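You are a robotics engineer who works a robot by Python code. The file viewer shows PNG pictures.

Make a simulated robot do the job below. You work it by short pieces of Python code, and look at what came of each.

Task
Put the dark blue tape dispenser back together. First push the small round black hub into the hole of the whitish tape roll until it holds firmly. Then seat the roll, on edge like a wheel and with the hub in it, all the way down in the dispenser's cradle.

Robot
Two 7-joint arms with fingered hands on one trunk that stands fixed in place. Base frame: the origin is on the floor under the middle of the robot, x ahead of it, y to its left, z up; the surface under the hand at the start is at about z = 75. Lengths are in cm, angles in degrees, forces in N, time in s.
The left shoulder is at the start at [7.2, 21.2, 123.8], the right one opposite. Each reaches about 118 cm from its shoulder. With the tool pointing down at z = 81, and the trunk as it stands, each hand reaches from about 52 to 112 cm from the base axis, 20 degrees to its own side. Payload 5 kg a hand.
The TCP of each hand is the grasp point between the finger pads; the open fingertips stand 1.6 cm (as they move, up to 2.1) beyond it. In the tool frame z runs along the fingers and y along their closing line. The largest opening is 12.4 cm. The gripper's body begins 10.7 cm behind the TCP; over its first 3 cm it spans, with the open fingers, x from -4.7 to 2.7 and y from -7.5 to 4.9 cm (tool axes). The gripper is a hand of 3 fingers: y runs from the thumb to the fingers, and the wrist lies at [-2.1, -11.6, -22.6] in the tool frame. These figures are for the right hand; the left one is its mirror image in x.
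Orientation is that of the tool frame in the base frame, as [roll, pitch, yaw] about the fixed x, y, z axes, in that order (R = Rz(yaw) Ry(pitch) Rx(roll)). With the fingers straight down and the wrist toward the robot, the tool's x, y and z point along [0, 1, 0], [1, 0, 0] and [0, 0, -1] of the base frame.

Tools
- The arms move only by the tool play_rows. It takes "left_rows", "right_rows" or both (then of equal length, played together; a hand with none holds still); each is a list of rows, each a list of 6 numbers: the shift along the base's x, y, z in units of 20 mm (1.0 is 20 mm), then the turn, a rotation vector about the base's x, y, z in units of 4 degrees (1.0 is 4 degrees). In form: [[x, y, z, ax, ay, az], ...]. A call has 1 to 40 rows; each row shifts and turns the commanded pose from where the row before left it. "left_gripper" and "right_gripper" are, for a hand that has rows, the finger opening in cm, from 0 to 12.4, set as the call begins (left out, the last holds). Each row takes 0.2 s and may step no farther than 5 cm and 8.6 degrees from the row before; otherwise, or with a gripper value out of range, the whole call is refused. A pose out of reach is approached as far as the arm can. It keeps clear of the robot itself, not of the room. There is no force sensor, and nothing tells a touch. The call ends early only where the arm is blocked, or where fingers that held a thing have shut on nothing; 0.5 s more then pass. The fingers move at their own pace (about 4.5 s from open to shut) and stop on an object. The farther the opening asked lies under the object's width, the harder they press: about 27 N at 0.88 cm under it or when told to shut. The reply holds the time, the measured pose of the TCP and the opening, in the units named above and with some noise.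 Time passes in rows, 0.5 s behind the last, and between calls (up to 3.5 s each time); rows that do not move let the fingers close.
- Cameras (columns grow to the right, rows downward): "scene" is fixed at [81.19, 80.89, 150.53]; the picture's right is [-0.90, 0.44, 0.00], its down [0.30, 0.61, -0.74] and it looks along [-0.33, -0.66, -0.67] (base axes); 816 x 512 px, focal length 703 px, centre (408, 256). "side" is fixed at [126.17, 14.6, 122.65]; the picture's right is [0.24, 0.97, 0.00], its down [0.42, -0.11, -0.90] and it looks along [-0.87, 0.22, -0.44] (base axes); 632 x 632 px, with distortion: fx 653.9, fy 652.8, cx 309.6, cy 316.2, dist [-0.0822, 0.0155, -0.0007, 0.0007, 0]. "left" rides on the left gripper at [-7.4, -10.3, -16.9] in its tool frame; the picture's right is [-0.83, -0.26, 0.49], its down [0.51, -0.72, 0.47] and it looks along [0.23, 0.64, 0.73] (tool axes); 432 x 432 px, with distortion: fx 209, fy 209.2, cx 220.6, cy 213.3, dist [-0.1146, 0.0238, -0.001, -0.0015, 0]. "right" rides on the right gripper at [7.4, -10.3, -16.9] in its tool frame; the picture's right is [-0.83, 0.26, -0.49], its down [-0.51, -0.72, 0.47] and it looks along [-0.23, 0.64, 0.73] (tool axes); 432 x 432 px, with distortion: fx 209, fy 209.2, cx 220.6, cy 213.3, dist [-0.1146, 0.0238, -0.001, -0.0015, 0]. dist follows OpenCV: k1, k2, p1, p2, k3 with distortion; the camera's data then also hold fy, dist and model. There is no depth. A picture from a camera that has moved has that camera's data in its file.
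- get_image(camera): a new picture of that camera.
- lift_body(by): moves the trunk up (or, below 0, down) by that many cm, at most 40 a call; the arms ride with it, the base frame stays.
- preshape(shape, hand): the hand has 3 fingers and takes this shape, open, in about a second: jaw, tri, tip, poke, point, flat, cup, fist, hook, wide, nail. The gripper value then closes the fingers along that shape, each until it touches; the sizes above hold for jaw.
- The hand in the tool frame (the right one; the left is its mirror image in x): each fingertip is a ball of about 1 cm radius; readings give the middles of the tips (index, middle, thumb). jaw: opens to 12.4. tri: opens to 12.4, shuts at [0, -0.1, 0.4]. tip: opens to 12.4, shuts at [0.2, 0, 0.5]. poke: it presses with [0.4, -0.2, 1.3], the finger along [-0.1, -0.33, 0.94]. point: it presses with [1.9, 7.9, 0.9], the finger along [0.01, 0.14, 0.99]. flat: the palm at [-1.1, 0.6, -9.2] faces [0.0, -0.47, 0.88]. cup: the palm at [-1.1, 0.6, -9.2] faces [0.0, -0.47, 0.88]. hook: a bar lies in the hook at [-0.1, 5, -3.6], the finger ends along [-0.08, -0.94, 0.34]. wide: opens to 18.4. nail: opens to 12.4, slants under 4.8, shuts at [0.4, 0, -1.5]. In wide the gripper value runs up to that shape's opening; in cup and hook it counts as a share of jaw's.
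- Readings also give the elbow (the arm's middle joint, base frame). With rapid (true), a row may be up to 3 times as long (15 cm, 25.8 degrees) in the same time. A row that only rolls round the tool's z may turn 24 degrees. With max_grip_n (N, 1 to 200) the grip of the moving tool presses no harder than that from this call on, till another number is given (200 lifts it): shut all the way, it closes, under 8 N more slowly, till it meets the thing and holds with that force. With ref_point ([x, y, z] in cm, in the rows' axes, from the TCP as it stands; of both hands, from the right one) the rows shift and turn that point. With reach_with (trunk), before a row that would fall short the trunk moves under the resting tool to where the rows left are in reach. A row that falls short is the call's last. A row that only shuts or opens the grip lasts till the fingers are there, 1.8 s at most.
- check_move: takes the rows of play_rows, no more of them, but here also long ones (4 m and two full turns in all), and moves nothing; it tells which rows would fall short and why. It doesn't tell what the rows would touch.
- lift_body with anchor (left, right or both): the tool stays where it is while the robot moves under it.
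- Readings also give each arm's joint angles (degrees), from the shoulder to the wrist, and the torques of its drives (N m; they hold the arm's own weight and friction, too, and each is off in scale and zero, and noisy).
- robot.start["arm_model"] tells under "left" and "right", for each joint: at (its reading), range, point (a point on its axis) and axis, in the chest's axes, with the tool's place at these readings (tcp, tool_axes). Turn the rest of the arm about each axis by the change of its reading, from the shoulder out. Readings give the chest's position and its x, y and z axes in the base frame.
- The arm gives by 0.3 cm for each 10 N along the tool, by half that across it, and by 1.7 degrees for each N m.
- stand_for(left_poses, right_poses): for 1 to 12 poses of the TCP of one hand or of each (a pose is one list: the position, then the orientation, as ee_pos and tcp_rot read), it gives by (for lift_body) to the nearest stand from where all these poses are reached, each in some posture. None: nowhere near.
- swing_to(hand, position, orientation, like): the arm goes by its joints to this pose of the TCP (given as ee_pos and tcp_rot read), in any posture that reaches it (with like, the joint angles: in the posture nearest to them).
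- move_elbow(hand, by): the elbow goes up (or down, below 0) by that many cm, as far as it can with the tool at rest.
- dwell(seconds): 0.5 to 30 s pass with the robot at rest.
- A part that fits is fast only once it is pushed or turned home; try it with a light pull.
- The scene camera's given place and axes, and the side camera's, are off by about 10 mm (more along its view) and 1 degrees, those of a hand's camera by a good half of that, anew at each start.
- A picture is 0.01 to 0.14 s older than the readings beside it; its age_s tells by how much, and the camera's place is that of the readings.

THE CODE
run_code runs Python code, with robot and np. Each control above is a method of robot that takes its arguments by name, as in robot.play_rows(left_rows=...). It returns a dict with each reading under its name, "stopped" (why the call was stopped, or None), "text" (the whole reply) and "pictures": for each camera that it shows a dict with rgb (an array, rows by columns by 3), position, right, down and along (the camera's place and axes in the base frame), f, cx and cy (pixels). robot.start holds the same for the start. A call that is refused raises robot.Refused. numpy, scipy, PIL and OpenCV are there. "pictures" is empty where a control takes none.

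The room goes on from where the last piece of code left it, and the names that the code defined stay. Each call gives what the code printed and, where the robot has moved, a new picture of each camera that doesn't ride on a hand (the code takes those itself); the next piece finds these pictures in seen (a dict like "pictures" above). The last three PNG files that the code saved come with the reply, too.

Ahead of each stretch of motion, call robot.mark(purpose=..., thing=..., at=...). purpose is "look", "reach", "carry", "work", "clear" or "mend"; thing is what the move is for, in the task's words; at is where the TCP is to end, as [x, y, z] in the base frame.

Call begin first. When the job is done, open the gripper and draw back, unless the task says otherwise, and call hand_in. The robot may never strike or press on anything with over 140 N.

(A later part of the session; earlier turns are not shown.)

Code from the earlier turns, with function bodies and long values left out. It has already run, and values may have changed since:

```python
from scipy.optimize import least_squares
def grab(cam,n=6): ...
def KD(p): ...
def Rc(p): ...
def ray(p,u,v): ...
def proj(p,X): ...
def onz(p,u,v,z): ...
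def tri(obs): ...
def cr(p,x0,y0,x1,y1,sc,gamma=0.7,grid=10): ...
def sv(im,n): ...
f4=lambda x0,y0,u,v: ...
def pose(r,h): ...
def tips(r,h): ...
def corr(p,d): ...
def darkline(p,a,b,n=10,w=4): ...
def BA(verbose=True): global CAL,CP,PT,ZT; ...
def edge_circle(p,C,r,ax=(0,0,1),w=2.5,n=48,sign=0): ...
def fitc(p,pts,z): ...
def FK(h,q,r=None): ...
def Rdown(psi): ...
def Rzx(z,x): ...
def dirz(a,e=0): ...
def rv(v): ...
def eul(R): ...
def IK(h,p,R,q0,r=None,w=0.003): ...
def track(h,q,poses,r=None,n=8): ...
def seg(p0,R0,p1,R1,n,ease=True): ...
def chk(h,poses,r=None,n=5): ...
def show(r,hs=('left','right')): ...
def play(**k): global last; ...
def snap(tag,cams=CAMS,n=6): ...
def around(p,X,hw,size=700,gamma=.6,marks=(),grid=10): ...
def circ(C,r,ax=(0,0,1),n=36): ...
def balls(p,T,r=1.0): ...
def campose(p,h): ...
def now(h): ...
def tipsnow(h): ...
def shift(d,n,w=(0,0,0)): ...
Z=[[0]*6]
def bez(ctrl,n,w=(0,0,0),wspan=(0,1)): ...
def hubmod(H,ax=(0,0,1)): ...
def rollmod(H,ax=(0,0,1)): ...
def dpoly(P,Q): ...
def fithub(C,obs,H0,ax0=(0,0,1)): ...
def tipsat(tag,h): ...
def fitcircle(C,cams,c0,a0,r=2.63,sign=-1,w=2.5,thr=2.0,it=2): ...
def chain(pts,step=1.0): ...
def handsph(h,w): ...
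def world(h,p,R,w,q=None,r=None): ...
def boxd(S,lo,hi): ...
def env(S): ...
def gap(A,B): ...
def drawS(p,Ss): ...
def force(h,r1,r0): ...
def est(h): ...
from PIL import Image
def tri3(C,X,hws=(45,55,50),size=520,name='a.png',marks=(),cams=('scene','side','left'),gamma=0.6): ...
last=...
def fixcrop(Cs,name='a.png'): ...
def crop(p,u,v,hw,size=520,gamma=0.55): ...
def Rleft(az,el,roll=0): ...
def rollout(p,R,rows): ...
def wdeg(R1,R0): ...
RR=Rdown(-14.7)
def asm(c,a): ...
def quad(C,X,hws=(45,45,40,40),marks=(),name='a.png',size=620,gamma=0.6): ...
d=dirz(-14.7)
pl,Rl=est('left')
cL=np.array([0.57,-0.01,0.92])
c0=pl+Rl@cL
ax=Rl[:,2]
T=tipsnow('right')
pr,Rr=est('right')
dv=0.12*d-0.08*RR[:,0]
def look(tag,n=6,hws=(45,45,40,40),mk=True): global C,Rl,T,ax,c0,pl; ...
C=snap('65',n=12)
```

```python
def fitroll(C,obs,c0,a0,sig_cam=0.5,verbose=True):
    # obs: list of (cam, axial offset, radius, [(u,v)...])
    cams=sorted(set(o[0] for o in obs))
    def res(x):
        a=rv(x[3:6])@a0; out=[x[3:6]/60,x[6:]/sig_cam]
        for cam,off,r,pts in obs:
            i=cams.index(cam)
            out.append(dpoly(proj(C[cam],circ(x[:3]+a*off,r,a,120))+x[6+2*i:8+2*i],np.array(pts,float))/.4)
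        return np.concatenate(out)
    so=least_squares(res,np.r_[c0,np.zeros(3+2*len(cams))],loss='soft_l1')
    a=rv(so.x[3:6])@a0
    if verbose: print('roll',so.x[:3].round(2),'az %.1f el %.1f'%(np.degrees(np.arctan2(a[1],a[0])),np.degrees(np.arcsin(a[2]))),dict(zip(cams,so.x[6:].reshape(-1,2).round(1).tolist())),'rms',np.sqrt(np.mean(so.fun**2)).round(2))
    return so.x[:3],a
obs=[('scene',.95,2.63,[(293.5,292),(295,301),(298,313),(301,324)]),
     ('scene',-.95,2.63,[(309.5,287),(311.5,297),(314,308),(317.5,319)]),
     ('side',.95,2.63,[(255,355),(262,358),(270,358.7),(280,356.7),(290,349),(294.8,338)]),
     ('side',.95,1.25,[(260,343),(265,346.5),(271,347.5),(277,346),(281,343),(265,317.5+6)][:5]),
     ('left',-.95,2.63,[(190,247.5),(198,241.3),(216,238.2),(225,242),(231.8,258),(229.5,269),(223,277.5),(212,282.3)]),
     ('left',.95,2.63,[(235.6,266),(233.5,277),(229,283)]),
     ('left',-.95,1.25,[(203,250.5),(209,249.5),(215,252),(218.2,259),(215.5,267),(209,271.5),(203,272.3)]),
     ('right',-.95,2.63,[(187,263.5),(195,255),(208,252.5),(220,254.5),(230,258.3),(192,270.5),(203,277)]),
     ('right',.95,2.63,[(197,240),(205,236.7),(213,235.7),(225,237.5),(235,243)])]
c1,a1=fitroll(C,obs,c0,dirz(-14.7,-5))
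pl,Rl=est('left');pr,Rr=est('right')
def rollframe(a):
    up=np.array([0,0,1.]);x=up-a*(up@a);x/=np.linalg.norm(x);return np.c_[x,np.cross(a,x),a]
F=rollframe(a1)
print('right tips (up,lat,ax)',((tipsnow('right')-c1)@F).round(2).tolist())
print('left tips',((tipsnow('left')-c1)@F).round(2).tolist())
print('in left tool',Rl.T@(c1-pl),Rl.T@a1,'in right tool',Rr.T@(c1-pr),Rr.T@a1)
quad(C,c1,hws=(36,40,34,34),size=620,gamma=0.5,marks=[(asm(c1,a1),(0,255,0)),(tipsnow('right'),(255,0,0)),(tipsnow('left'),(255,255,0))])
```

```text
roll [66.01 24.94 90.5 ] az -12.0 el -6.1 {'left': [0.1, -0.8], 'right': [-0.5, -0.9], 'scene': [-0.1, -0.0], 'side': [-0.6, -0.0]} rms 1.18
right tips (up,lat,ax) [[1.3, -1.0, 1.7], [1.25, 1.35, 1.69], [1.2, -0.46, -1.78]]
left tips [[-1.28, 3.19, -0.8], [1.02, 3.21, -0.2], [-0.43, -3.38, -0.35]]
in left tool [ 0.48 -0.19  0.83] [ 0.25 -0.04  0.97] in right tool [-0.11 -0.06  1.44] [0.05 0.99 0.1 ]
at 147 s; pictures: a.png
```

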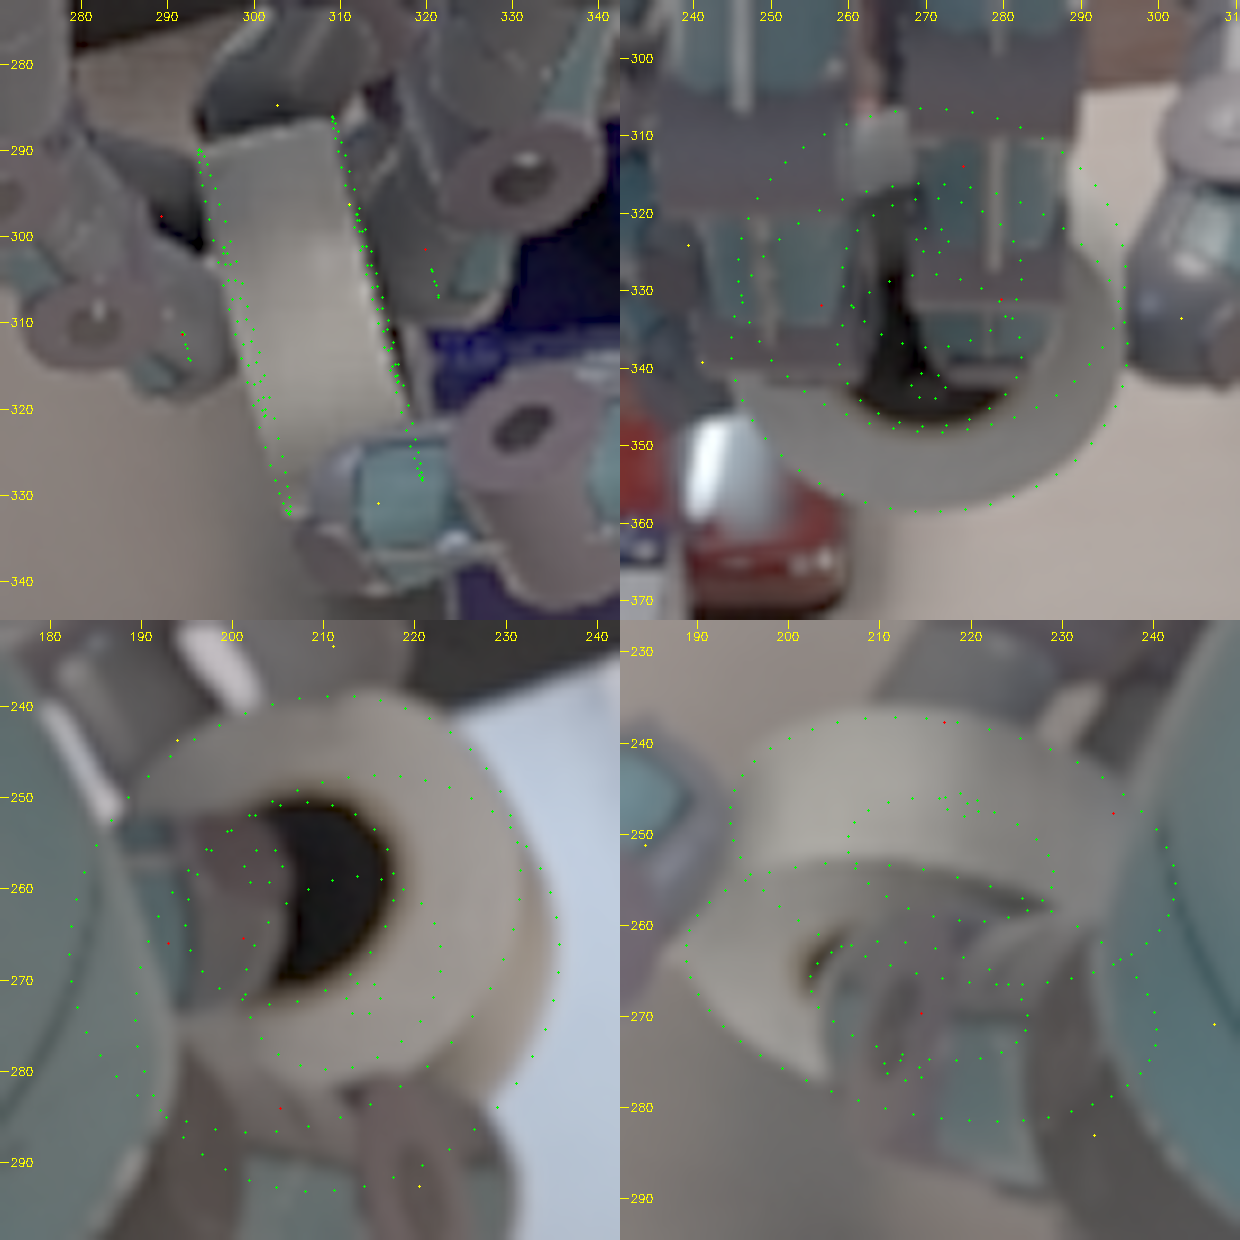

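```python
RL2=Rleft(-13,-5);cL2=np.array([0.38,-0.1,0.5]);pL2=c1-RL2@cL2
qL=track('left',last['left_joint angles'],[(pL2,RL2)],last)
SA=world('left',pL2,RL2,5.4,qL,last);SB=world('right',pr,Rr,2.0,np.array(last['right_joint angles']),last)
print(pL2-pl,wdeg(RL2,Rl),gap(SA,SB),env(SA))
rows=Z*2+seg(pl,Rl,pL2,RL2,5)
t=robot.check_move(left_rows=rows)['text'];print(t)
if t.startswith('every row') and gap(SA,SB)>0.3:
    robot.mark(purpose='mend',thing='tape roll',at=[float(x) for x in pL2])
    play(left_rows=rows,left_gripper=5.4)
    C=snap('66',n=8)
    quad(C,c1,hws=(36,40,34,34),size=700,gamma=0.5,marks=[(asm(c1,a1),(0,255,0)),(tipsnow('right'),(255,0,0)),(tipsnow('left'),(255,255,0))])
    print(last['right_fingertips'],last['right_gripper_width'],last['right_ee_pos'])
```

```text
left [65.47 24.96 90.17] [  17.   32.    6.  119.   99.  -45. -147.] err 0.00 elbow [ 4. 47. 84.] wrist [46. 41. 94.]
[ 0.43 -0.03 -0.17] [ -3.45 -14.89   1.28] 0.9795174934287187 {'printer': np.float64(13.811934767824136), 'tray': np.float64(20.609146640372202), 'disp': np.float64(4.045548029293306), 'punch': np.float64(5.7918205553891084), 'table': np.float64(6.409937957606573)}
every row is in reach
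left fingertips at the last pose, as now bent (base frame): [[65.4, 21.9, 89.3], [65.6, 21.9, 91.7], [66.8, 28.3, 90.1]]
t 149.7 stopped None chest [5.36, 0.03, 124.79]
left [65.6, 24.89, 90.32] [178.5, -85.0, -11.4] w 5.28 [[-0.9, 3.65, 0.47], [1.59, 3.78, 0.5], [-0.02, -3.88, 0.38]] 
   q [17.6, 32.7, 6.3, 118.7, 99.8, -44.2, -146.6] elb [3.97, 47.27, 83.89] 
   tq [18.33, 29.9, 9.81, 15.74, 0.32, 1.44, 0.2]
[[0.74, 1.72, 0.38], [-1.5, 1.73, 0.48], [0.04, -1.92, 0.28]] 1.85 [66.07, 25.05, 91.77]
at 150 s; pictures: scene, side, a.png
```

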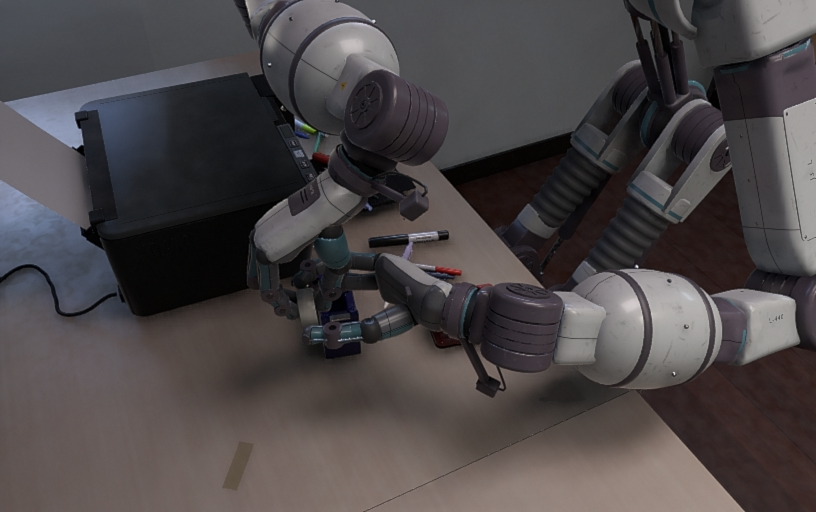

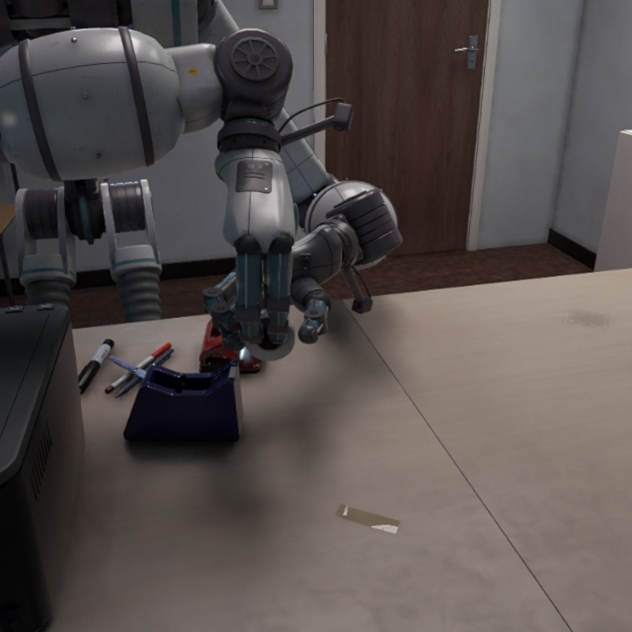

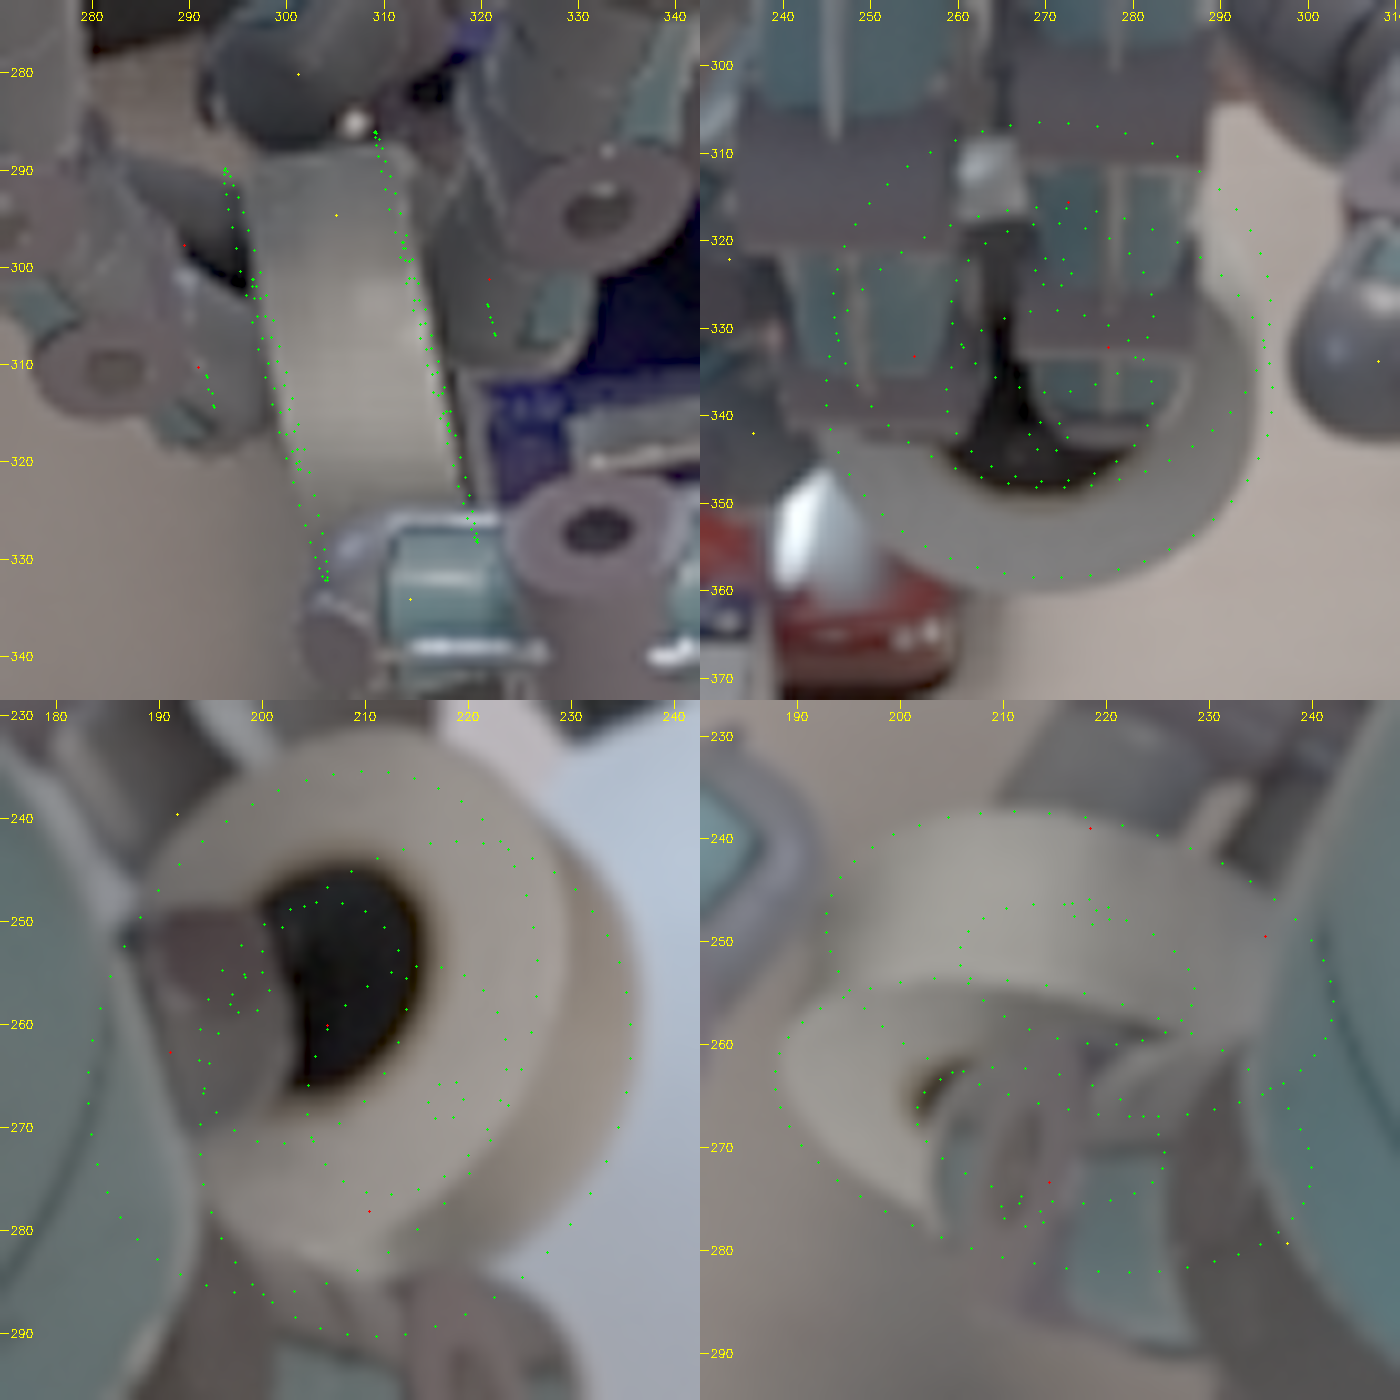

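```python
play(left_rows=shift([-0.05,-0.15,-0.15],1)+Z*4,left_gripper=3.8,max_grip_n=200)
print(last['right_fingertips'],last['right_gripper_width'])
if 3.95<last['left_gripper_width']<4.6:
    pr,Rr=est('right')
    dv=np.array([0,0,-1.3])-0.85*RR[:,0]
    robot.mark(purpose='work',thing='hub in tape roll (light pull)',at=[float(x) for x in pr+dv-0.9*d])
    play(right_rows=Z*5+shift(dv,4),right_gripper=4.6)
    cL=np.array([0.45,-0.05,0.55])
    look('67',n=8,hws=(40,42,36,36))
```

```text
t 151.3 stopped None chest [5.36, 0.02, 124.79]
left [65.63, 24.86, 90.17] [178.6, -84.9, -11.4] w 4.33 [[-0.88, 3.21, 0.5], [1.54, 2.99, 0.45], [0.03, -3.51, 0.31]] 
   q [17.5, 32.5, 6.1, 118.7, 99.6, -44.2, -146.7] elb [3.89, 47.12, 83.76] 
   tq [17.06, 29.81, 10.09, 14.03, 0.32, 1.07, 0.21]
[[0.75, 1.69, 0.44], [-1.55, 1.73, 0.52], [-0.06, -2.02, 0.23]] 1.74
t 154.8 stopped None chest [5.36, 0.02, 124.79]
right [65.83, 24.08, 90.42] [-179.8, -0.4, 75.3] w 4.48 [[0.83, 3.23, 0.53], [-1.57, 3.26, 0.56], [0.09, -3.46, 0.38]] 
   q [100.7, 2.1, -86.5, 96.6, 37.7, -104.2, 102.0] elb [53.11, -19.33, 110.29] 
   tq [43.43, -6.64, 18.25, 5.38, -1.12, -0.05, -0.14]
right tips in roll frame [[-0.27, 0.18, 3.16], [-0.33, 2.58, 3.12], [-0.7, 0.69, -3.53]] left w 4.3 [[-0.88, 3.21, 0.5], [1.6, 3.01, 0.5], [0.03, -3.51, 0.31]]
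at 155 s; pictures: scene, side, a.png
```

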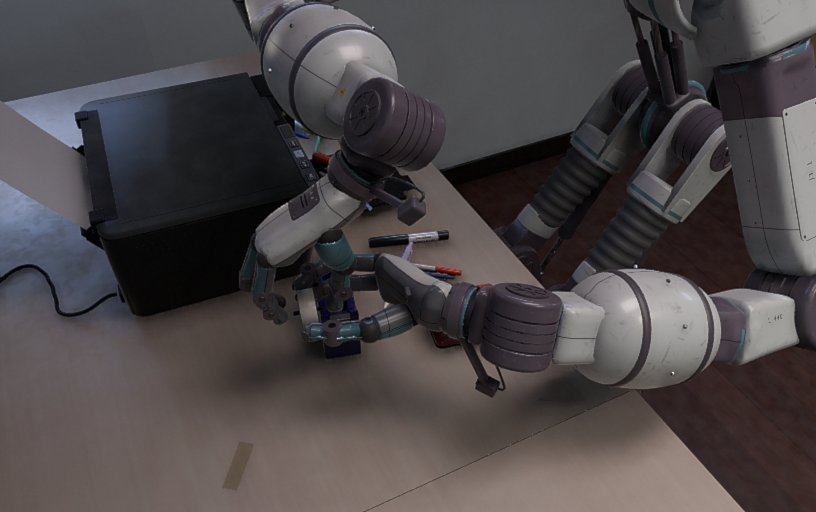

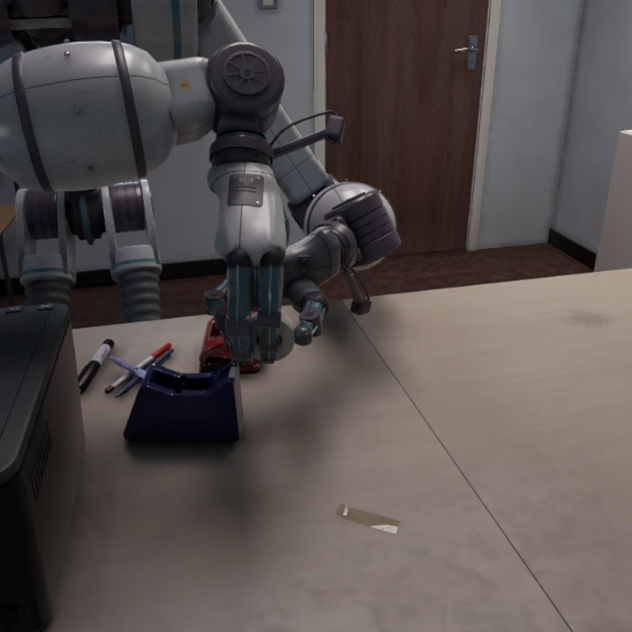

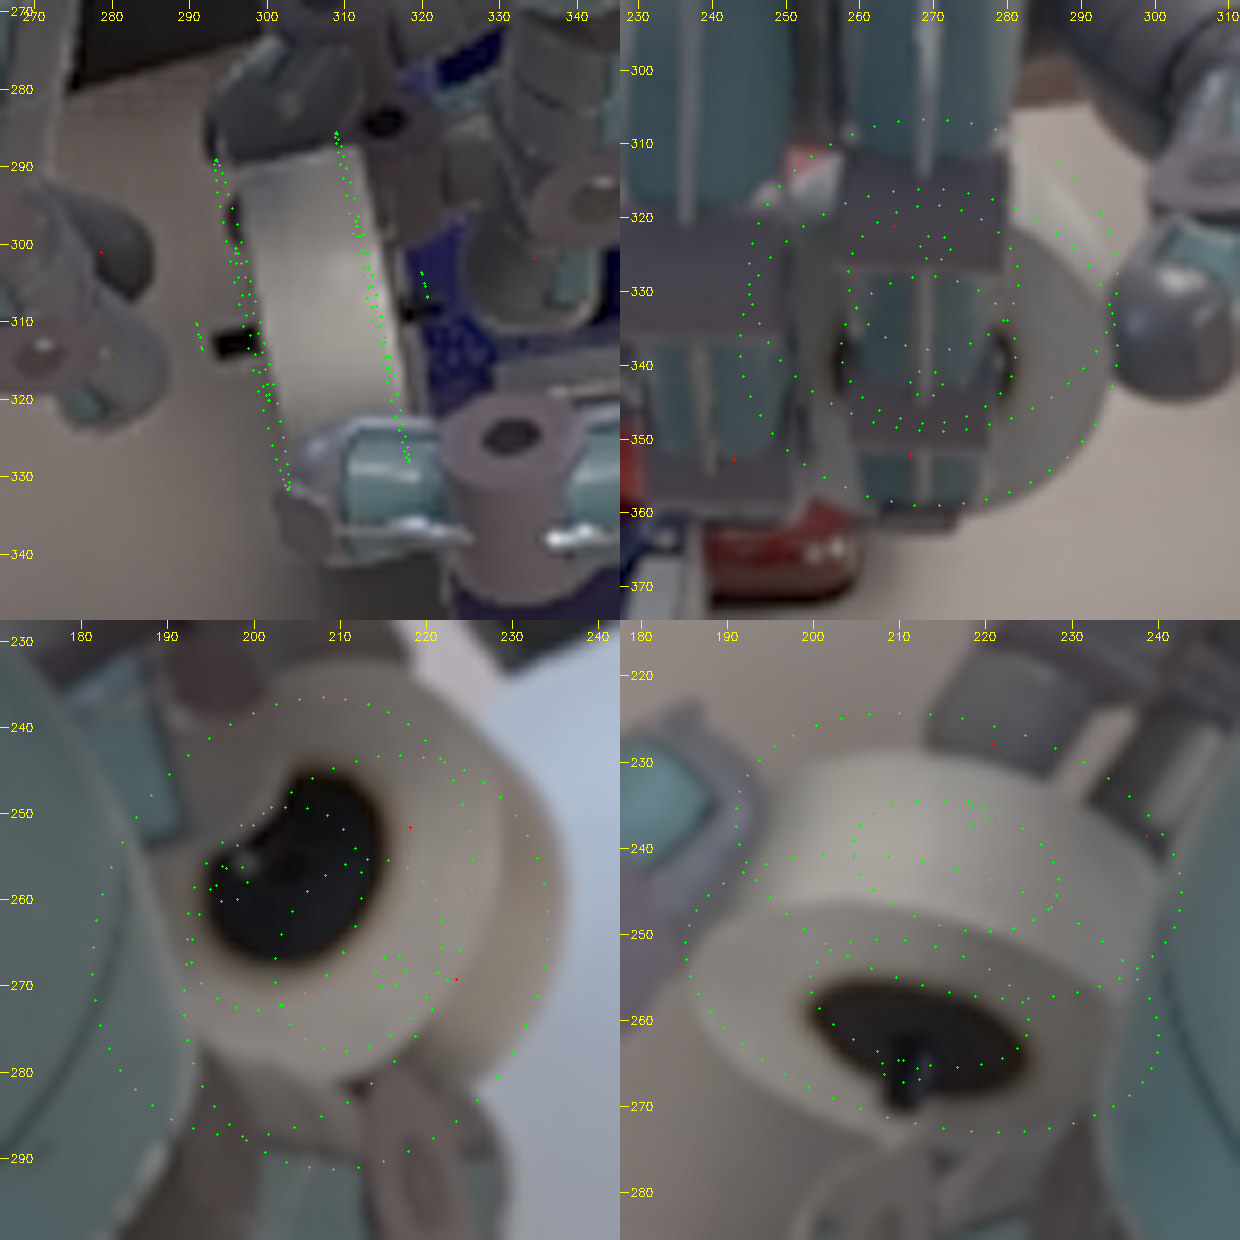

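```python
r_b=last;C67=C
play(right_rows=shift(-0.6*d+0.1*RR[:,0]+[0,0,0.12],2)+shift(-0.42*d,3))
C=snap('68',n=10)
def cmp(Cs,spec,name='a.png',size=520):
    Image.fromarray(np.vstack([np.hstack([crop(CC[k],u,v,hw,size) for k,u,v,hw in spec]) for CC in Cs]).astype(np.uint8)).save(name)
cmp([C67,C],[('scene',303,310,30),('left',207,257,30),('right',212,255,32)])
print('F left',force('left',last,r_b),'F right',force('right',last,r_b))
print(r_b['left_ee_pos'],last['left_ee_pos'],last['left_fingertips'])
```

```text
t 156.1 stopped None chest [5.36, 0.02, 124.79]
right [65.11, 24.5, 90.61] [180.0, -0.3, 75.2] w 4.5 [[0.8, 3.34, 0.52], [-1.57, 3.26, 0.56], [0.09, -3.46, 0.38]] 
   q [100.5, 1.6, -86.5, 97.2, 37.6, -105.2, 102.7] elb [53.03, -18.86, 110.37] 
   tq [41.3, -7.55, 18.69, 7.47, -0.9, -0.02, -0.01]
F left [-0.95 -0.34 -0.18] F right [ 2.62 -0.35 -1.55]
[65.62, 24.85, 90.15] [65.58, 24.86, 90.14] [[-0.88, 3.21, 0.5], [1.6, 3.01, 0.5], [0.03, -3.51, 0.31]]
at 156 s; pictures: scene, side, a.png
```

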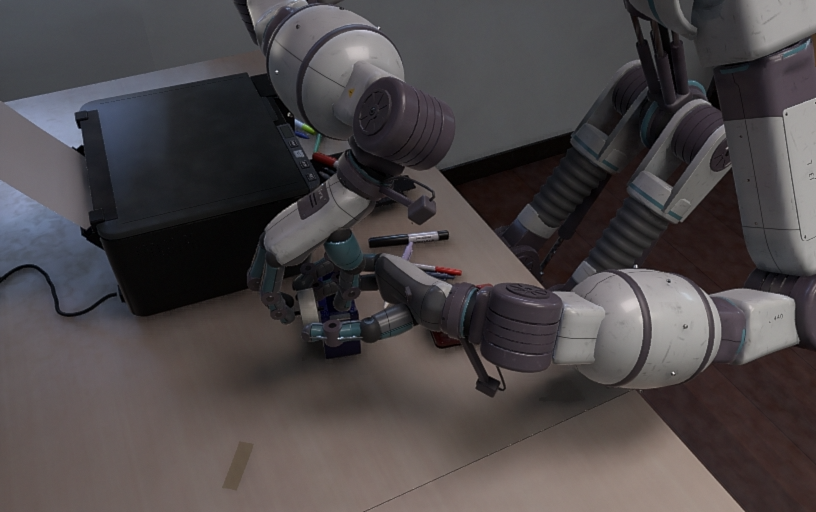

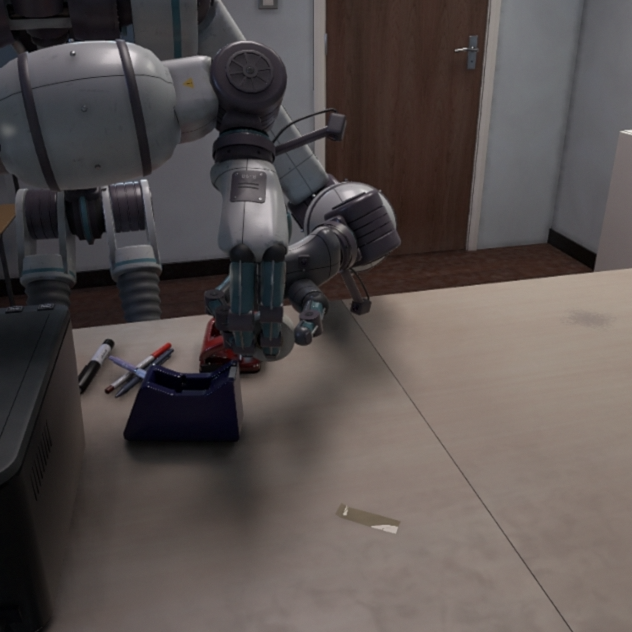

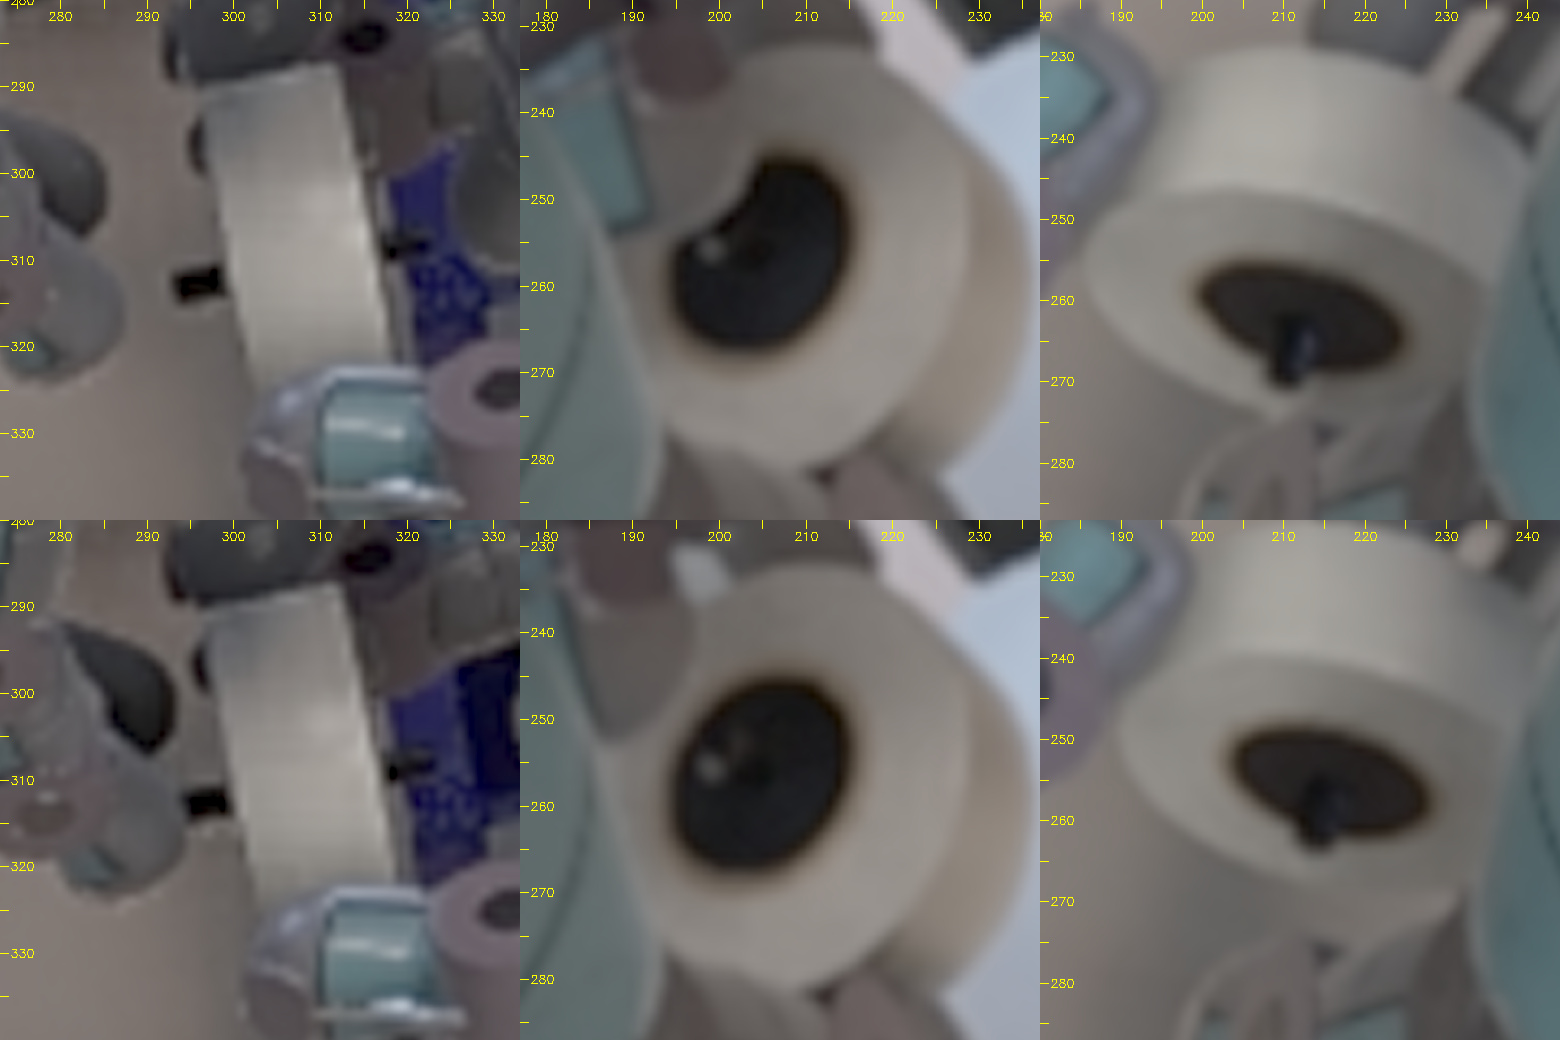

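```python
from scipy.ndimage import map_coordinates, gaussian_filter
def reg(A,B,u0,v0,u1,v1,x0=(0,0)):
    a=gaussian_filter(A['rgb'].mean(2),.6);b=gaussian_filter(B['rgb'].mean(2),.6)
    V,U=np.mgrid[v0:v1,u0:u1]
    f=lambda x:(map_coordinates(b,[V+x[1],U+x[0]],order=3)*x[2]+x[3]-a[V,U]).ravel()
    return least_squares(f,[x0[0],x0[1],1,0],loss='soft_l1',f_scale=3).x[:2].round(2)
print('scene roll',reg(C67['scene'],C['scene'],296,286,318,305))
print('scene left thumb',reg(C67['scene'],C['scene'],302,320,345,343))
print('scene left palm',reg(C67['scene'],C['scene'],370,255,440,330))
print('scene index',reg(C67['scene'],C['scene'],262,305,288,326,(7,0)))
print('left hub',reg(C67['left'],C['left'],196,256,219,272),'left roll edge',reg(C67['left'],C['left'],220,240,240,280))
print('right hub',reg(C67['right'],C['right'],197,252,227,271,(4,-6)),'right roll edge',reg(C67['right'],C['right'],200,224,230,252,(4,-6)))
```

```text
scene roll [0.49 0.09]
scene left thumb [0.43 0.02]
scene left palm [0.29 0.  ]
scene index [ 7.5  -0.41]
left hub [0.01 0.01] left roll edge [-0.03 -0.01]
right hub [ 3.35 -6.93] right roll edge [ 3.6 -6.2]
at 156 s; pictures: none, as the robot has not moved
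```

```python
obs=[('scene',.95,2.63,[(297,291),(298.3,301),(300,313),(302.3,325)]),
     ('scene',-.95,2.63,[(312.7,288),(315,298),(317.3,310),(318.7,320)]),
     ('left',-.95,1.25,[(207,244.6),(213,246.8),(215.8,254),(213,263),(203,268.6),(196,265.5),(194,259),(198,249.5)]),
     ('left',-.95,2.63,[(211,232.2),(222,236),(228.5,249),(227,264),(219,277),(209,281.5)]),
     ('right',-.95,1.25,[(203,252.5),(211,248.3),(222,250.6),(228.5,257.5),(221,262.3),(208,259)]),
     ('right',-.95,2.63,[(189.5,249),(196,241.5),(210,239.3),(225,242.5),(194,259),(205,266)])]
c1,a1=fitroll(C,obs,c0-0.3*d,dirz(-13,-4))
E=tri([(C['scene'],317,309),(C['left'],204.9,256.6),(C['right'],215.7,255.3)]);print(E,E[0]+a1*.95)
F=rollframe(a1);pr,Rr=est('right');pl,Rl=est('left')
print('right tips (up,lat,ax)',((tipsnow('right')-c1)@F).round(2).tolist())
print('left tips',((tipsnow('left')-c1)@F).round(2).tolist())
S1=tri([(CP['scene0'],347.5,290),(CP['side0'],183.5,374.8),(CP['right0'],57.3,335)]);S2=tri([(CP['scene0'],320.3,293.7),(CP['side0'],178,392),(CP['right0'],85.8,308.7)])
print(S1,S2,(S1[0]+S2[0])/2,np.degrees(np.arctan2(*(S2[0]-S1[0])[[1,0]])))
quad(C,c1,hws=(36,40,34,34),size=620,gamma=0.5,marks=[(asm(c1,a1),(0,255,0)),(tipsnow('right'),(255,0,0)),(tipsnow('left'),(255,255,0))])
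```

```text
roll [65.8  24.73 90.08] az -14.0 el -4.0 {'left': [0.1, -0.4], 'right': [0.1, -1.3], 'scene': [0.6, -0.0]} rms 0.99
(array([64.89, 25.01, 90.15]), [0.16, 0.08, 0.18]) [65.81 24.78 90.08]
right tips (up,lat,ax) [[0.34, -0.4, 2.56], [0.28, 1.96, 2.45], [0.02, 0.21, -4.24]]
left tips [[-0.9, 3.04, 0.17], [1.58, 2.82, 0.21], [-0.02, -3.68, -0.14]]
(array([57.27, 15.78, 81.67]), [0.03, 0.05, 0.07]) (array([61.07, 14.75, 81.69]), [0.05, 0.09, 0.12]) [59.17 15.26 81.68] -15.127470010076348
at 156 s; pictures: a.png
```

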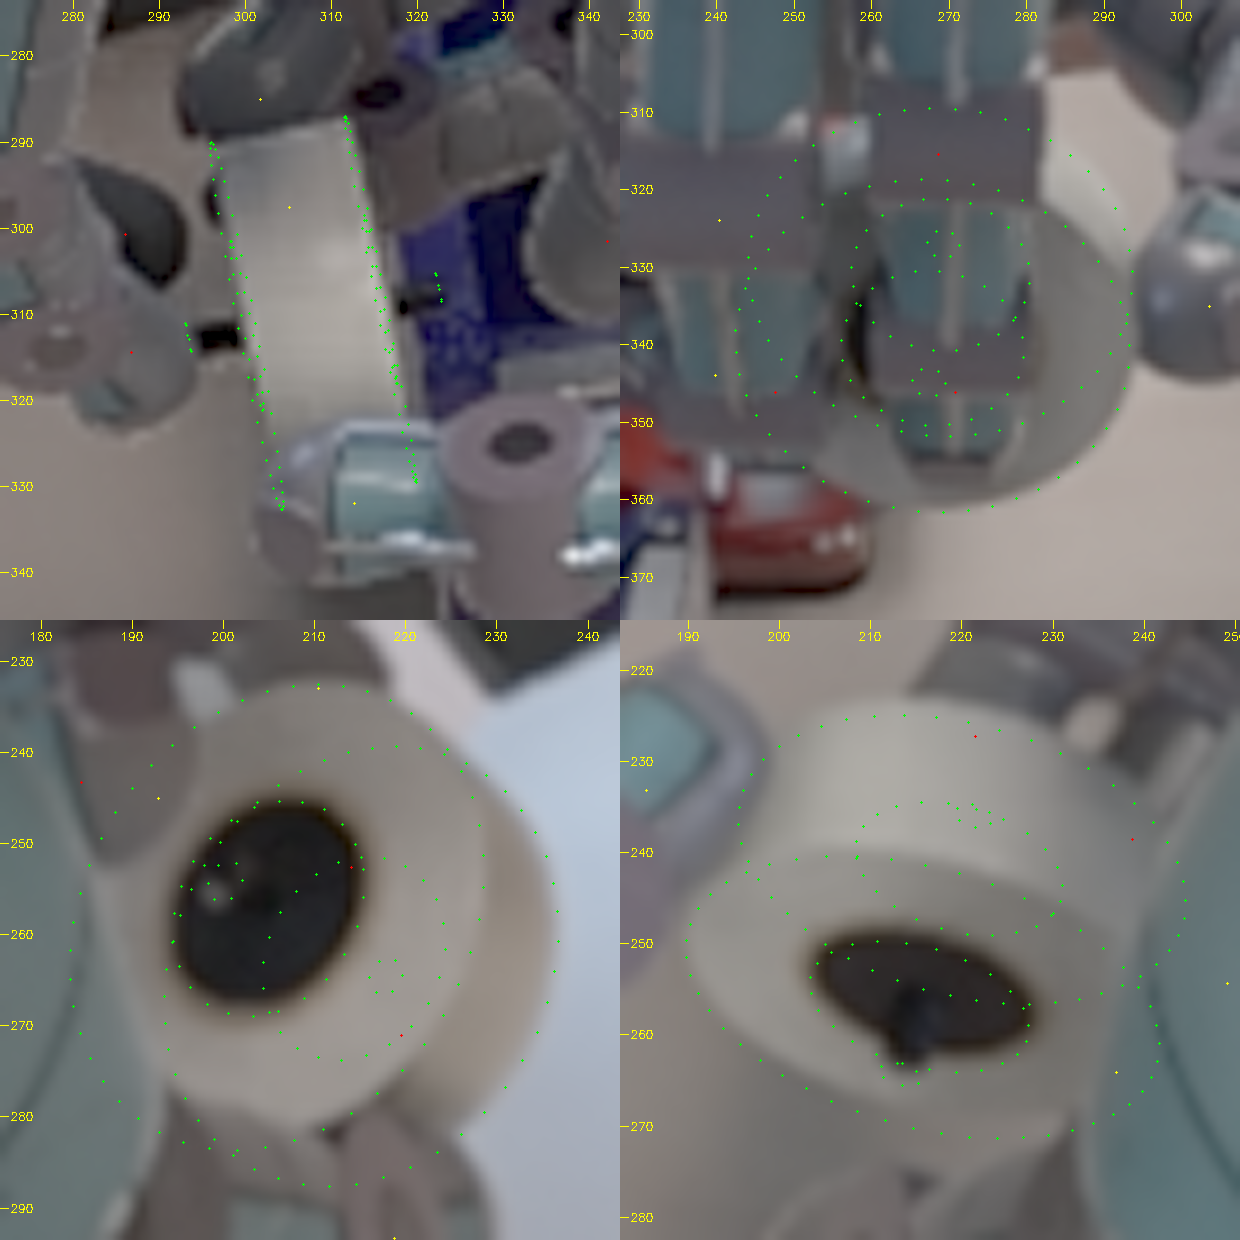

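```python
dv=1.15*d+0.8*RR[:,0]+np.array([0,0,1.5])
robot.mark(purpose='reach',thing='tape roll with hub',at=[float(x) for x in pr+dv])
play(right_rows=bez([[0,0,0],0.8*d+[0,0,0.1],dv],5))
cL=Rl.T@(c1-pl)
pl,Rl=est('left');c1=pl+Rl@cL
print('right tips (up,lat,ax)',((tipsnow('right')-c1)@F).round(2).tolist())
C=snap('69',n=6)
quad(C,c1,hws=(40,42,38,38),size=560,gamma=0.5,marks=[(asm(c1,a1),(0,255,0)),(tipsnow('right'),(255,0,0)),(tipsnow('left'),(255,255,0))])
```

```text
t 157.4 stopped None chest [5.35, 0.04, 124.81]
right [66.23, 25.06, 91.96] [-179.9, -0.3, 75.2] w 4.59 [[0.83, 3.37, 0.5], [-1.57, 3.26, 0.56], [0.09, -3.46, 0.38]] 
   q [101.9, 1.0, -85.7, 95.3, 38.8, -104.6, 101.4] elb [53.57, -18.4, 111.4] 
   tq [42.87, -6.67, 17.45, 4.7, -1.14, 0.09, 0.15]
right tips (up,lat,ax) [[1.66, -1.2, 3.51], [1.57, 1.2, 3.37], [1.32, -0.55, -3.33]]
at 157 s; pictures: scene, side, a.png
```

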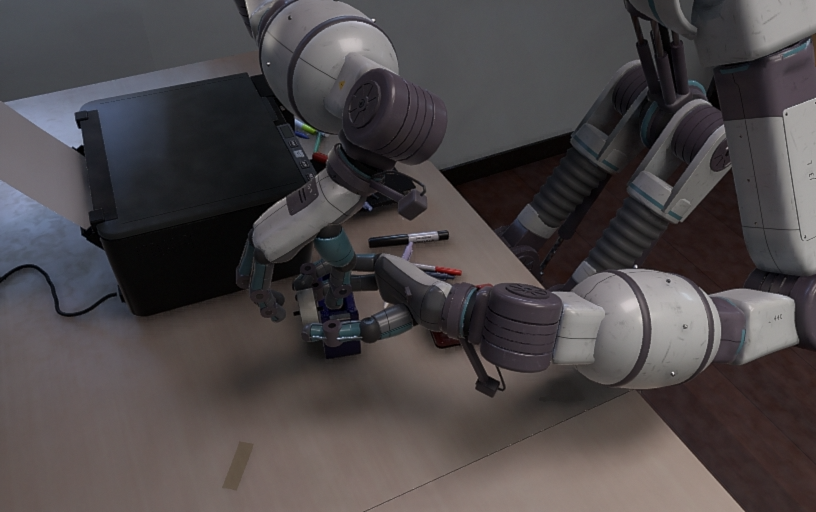

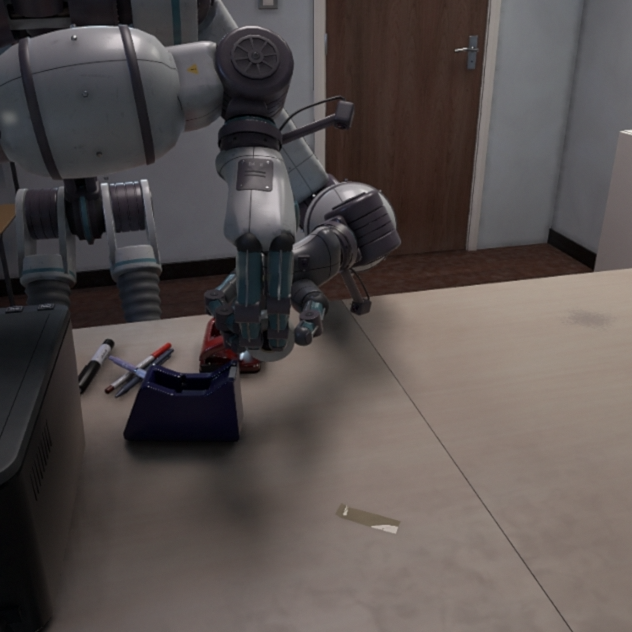

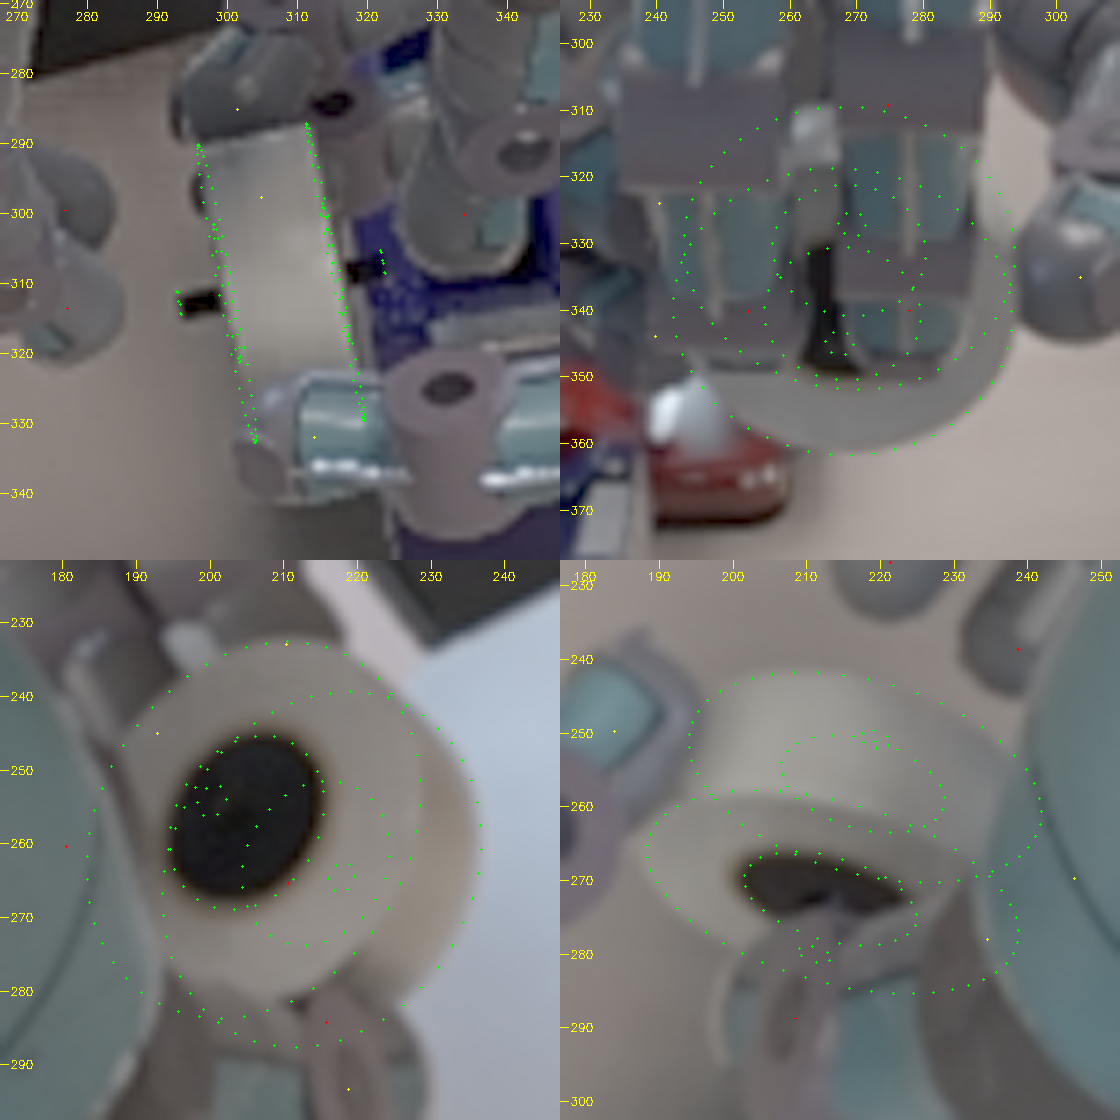

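```python
play(right_rows=shift([0,0,0.2],1)+Z*6,right_gripper=1.4,max_grip_n=16)
pl,Rl=est('left');c1=pl+Rl@cL
print('right tips (up,lat,ax)',((tipsnow('right')-c1)@F).round(2).tolist(),last['left_fingertips'])
C=snap('70',n=8)
quad(C,c1,hws=(40,42,38,38),size=600,gamma=0.5,marks=[(asm(c1,a1),(0,255,0)),(tipsnow('right'),(255,0,0)),(tipsnow('left'),(255,255,0))])
# plan
pr,Rr=est('right')
SL=(S1[0]+S2[0])/2
RS=rv(np.cross(d,[0,0,1.])*3.0)@Rdown(-15)
print(RS[:,1])
q=track('right',last['right_joint angles'],[(SL+[0,0,9],RS),(SL+[0,0,1.7],RS)],last)
print(env(world('right',SL+[0,0,1.7],RS,2,q,last)))
q=track('left',last['left_joint angles'],[(pl-5*Rl[:,2],Rl),(pl+[-7,14,6],Rleft(-13,-20))],last)
```

```text
t 158.9 stopped None chest [5.36, 0.02, 124.8]
right [66.33, 24.97, 92.25] [-179.9, -0.3, 75.2] w 2.0 [[0.9, 1.48, 0.39], [-1.59, 1.73, 0.38], [-0.06, -1.89, 0.26]] 
   q [102.0, 1.0, -85.6, 95.5, 38.8, -104.8, 101.4] elb [53.57, -18.4, 111.4] 
   tq [43.93, -4.23, 18.04, 4.47, -1.65, 0.14, -0.09]
right tips (up,lat,ax) [[1.91, -1.16, 1.49], [1.92, 1.33, 1.7], [1.81, -0.25, -1.89]] [[-0.88, 3.21, 0.5], [1.65, 3.08, 0.47], [0.03, -3.51, 0.31]]
[ 0.96 -0.26  0.05]
right [59.17 15.26 90.68] [ 100.   12.  -89.  115.   36. -111.  108.] err 0.00 elbow [ 53. -27. 110.] wrist [ 46.  16. 113.]
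right [59.17 15.26 83.38] [  96.   12.  -94.  112.   30. -107.  110.] err 0.00 elbow [ 51. -28. 106.] wrist [ 46.  16. 105.]
{'printer': np.float64(6.031483778142472), 'tray': np.float64(12.551147739536958), 'disp': np.float64(-1.3), 'punch': np.float64(4.430171279031811), 'table': np.float64(6.827567802056703)}
left [60.69 26.02 90.57] [  10.   33.   11.  124.  102.  -45. -148.] err 0.00 elbow [-1. 47. 85.] wrist [42. 42. 95.]
left [58.54 38.91 96.13] [   6.   48.   27.  122.  110.  -55. -131.] err 0.00 elbow [-1. 58. 94.] wrist [ 41.  55. 106.]
at 159 s; pictures: scene, side, a.png
```

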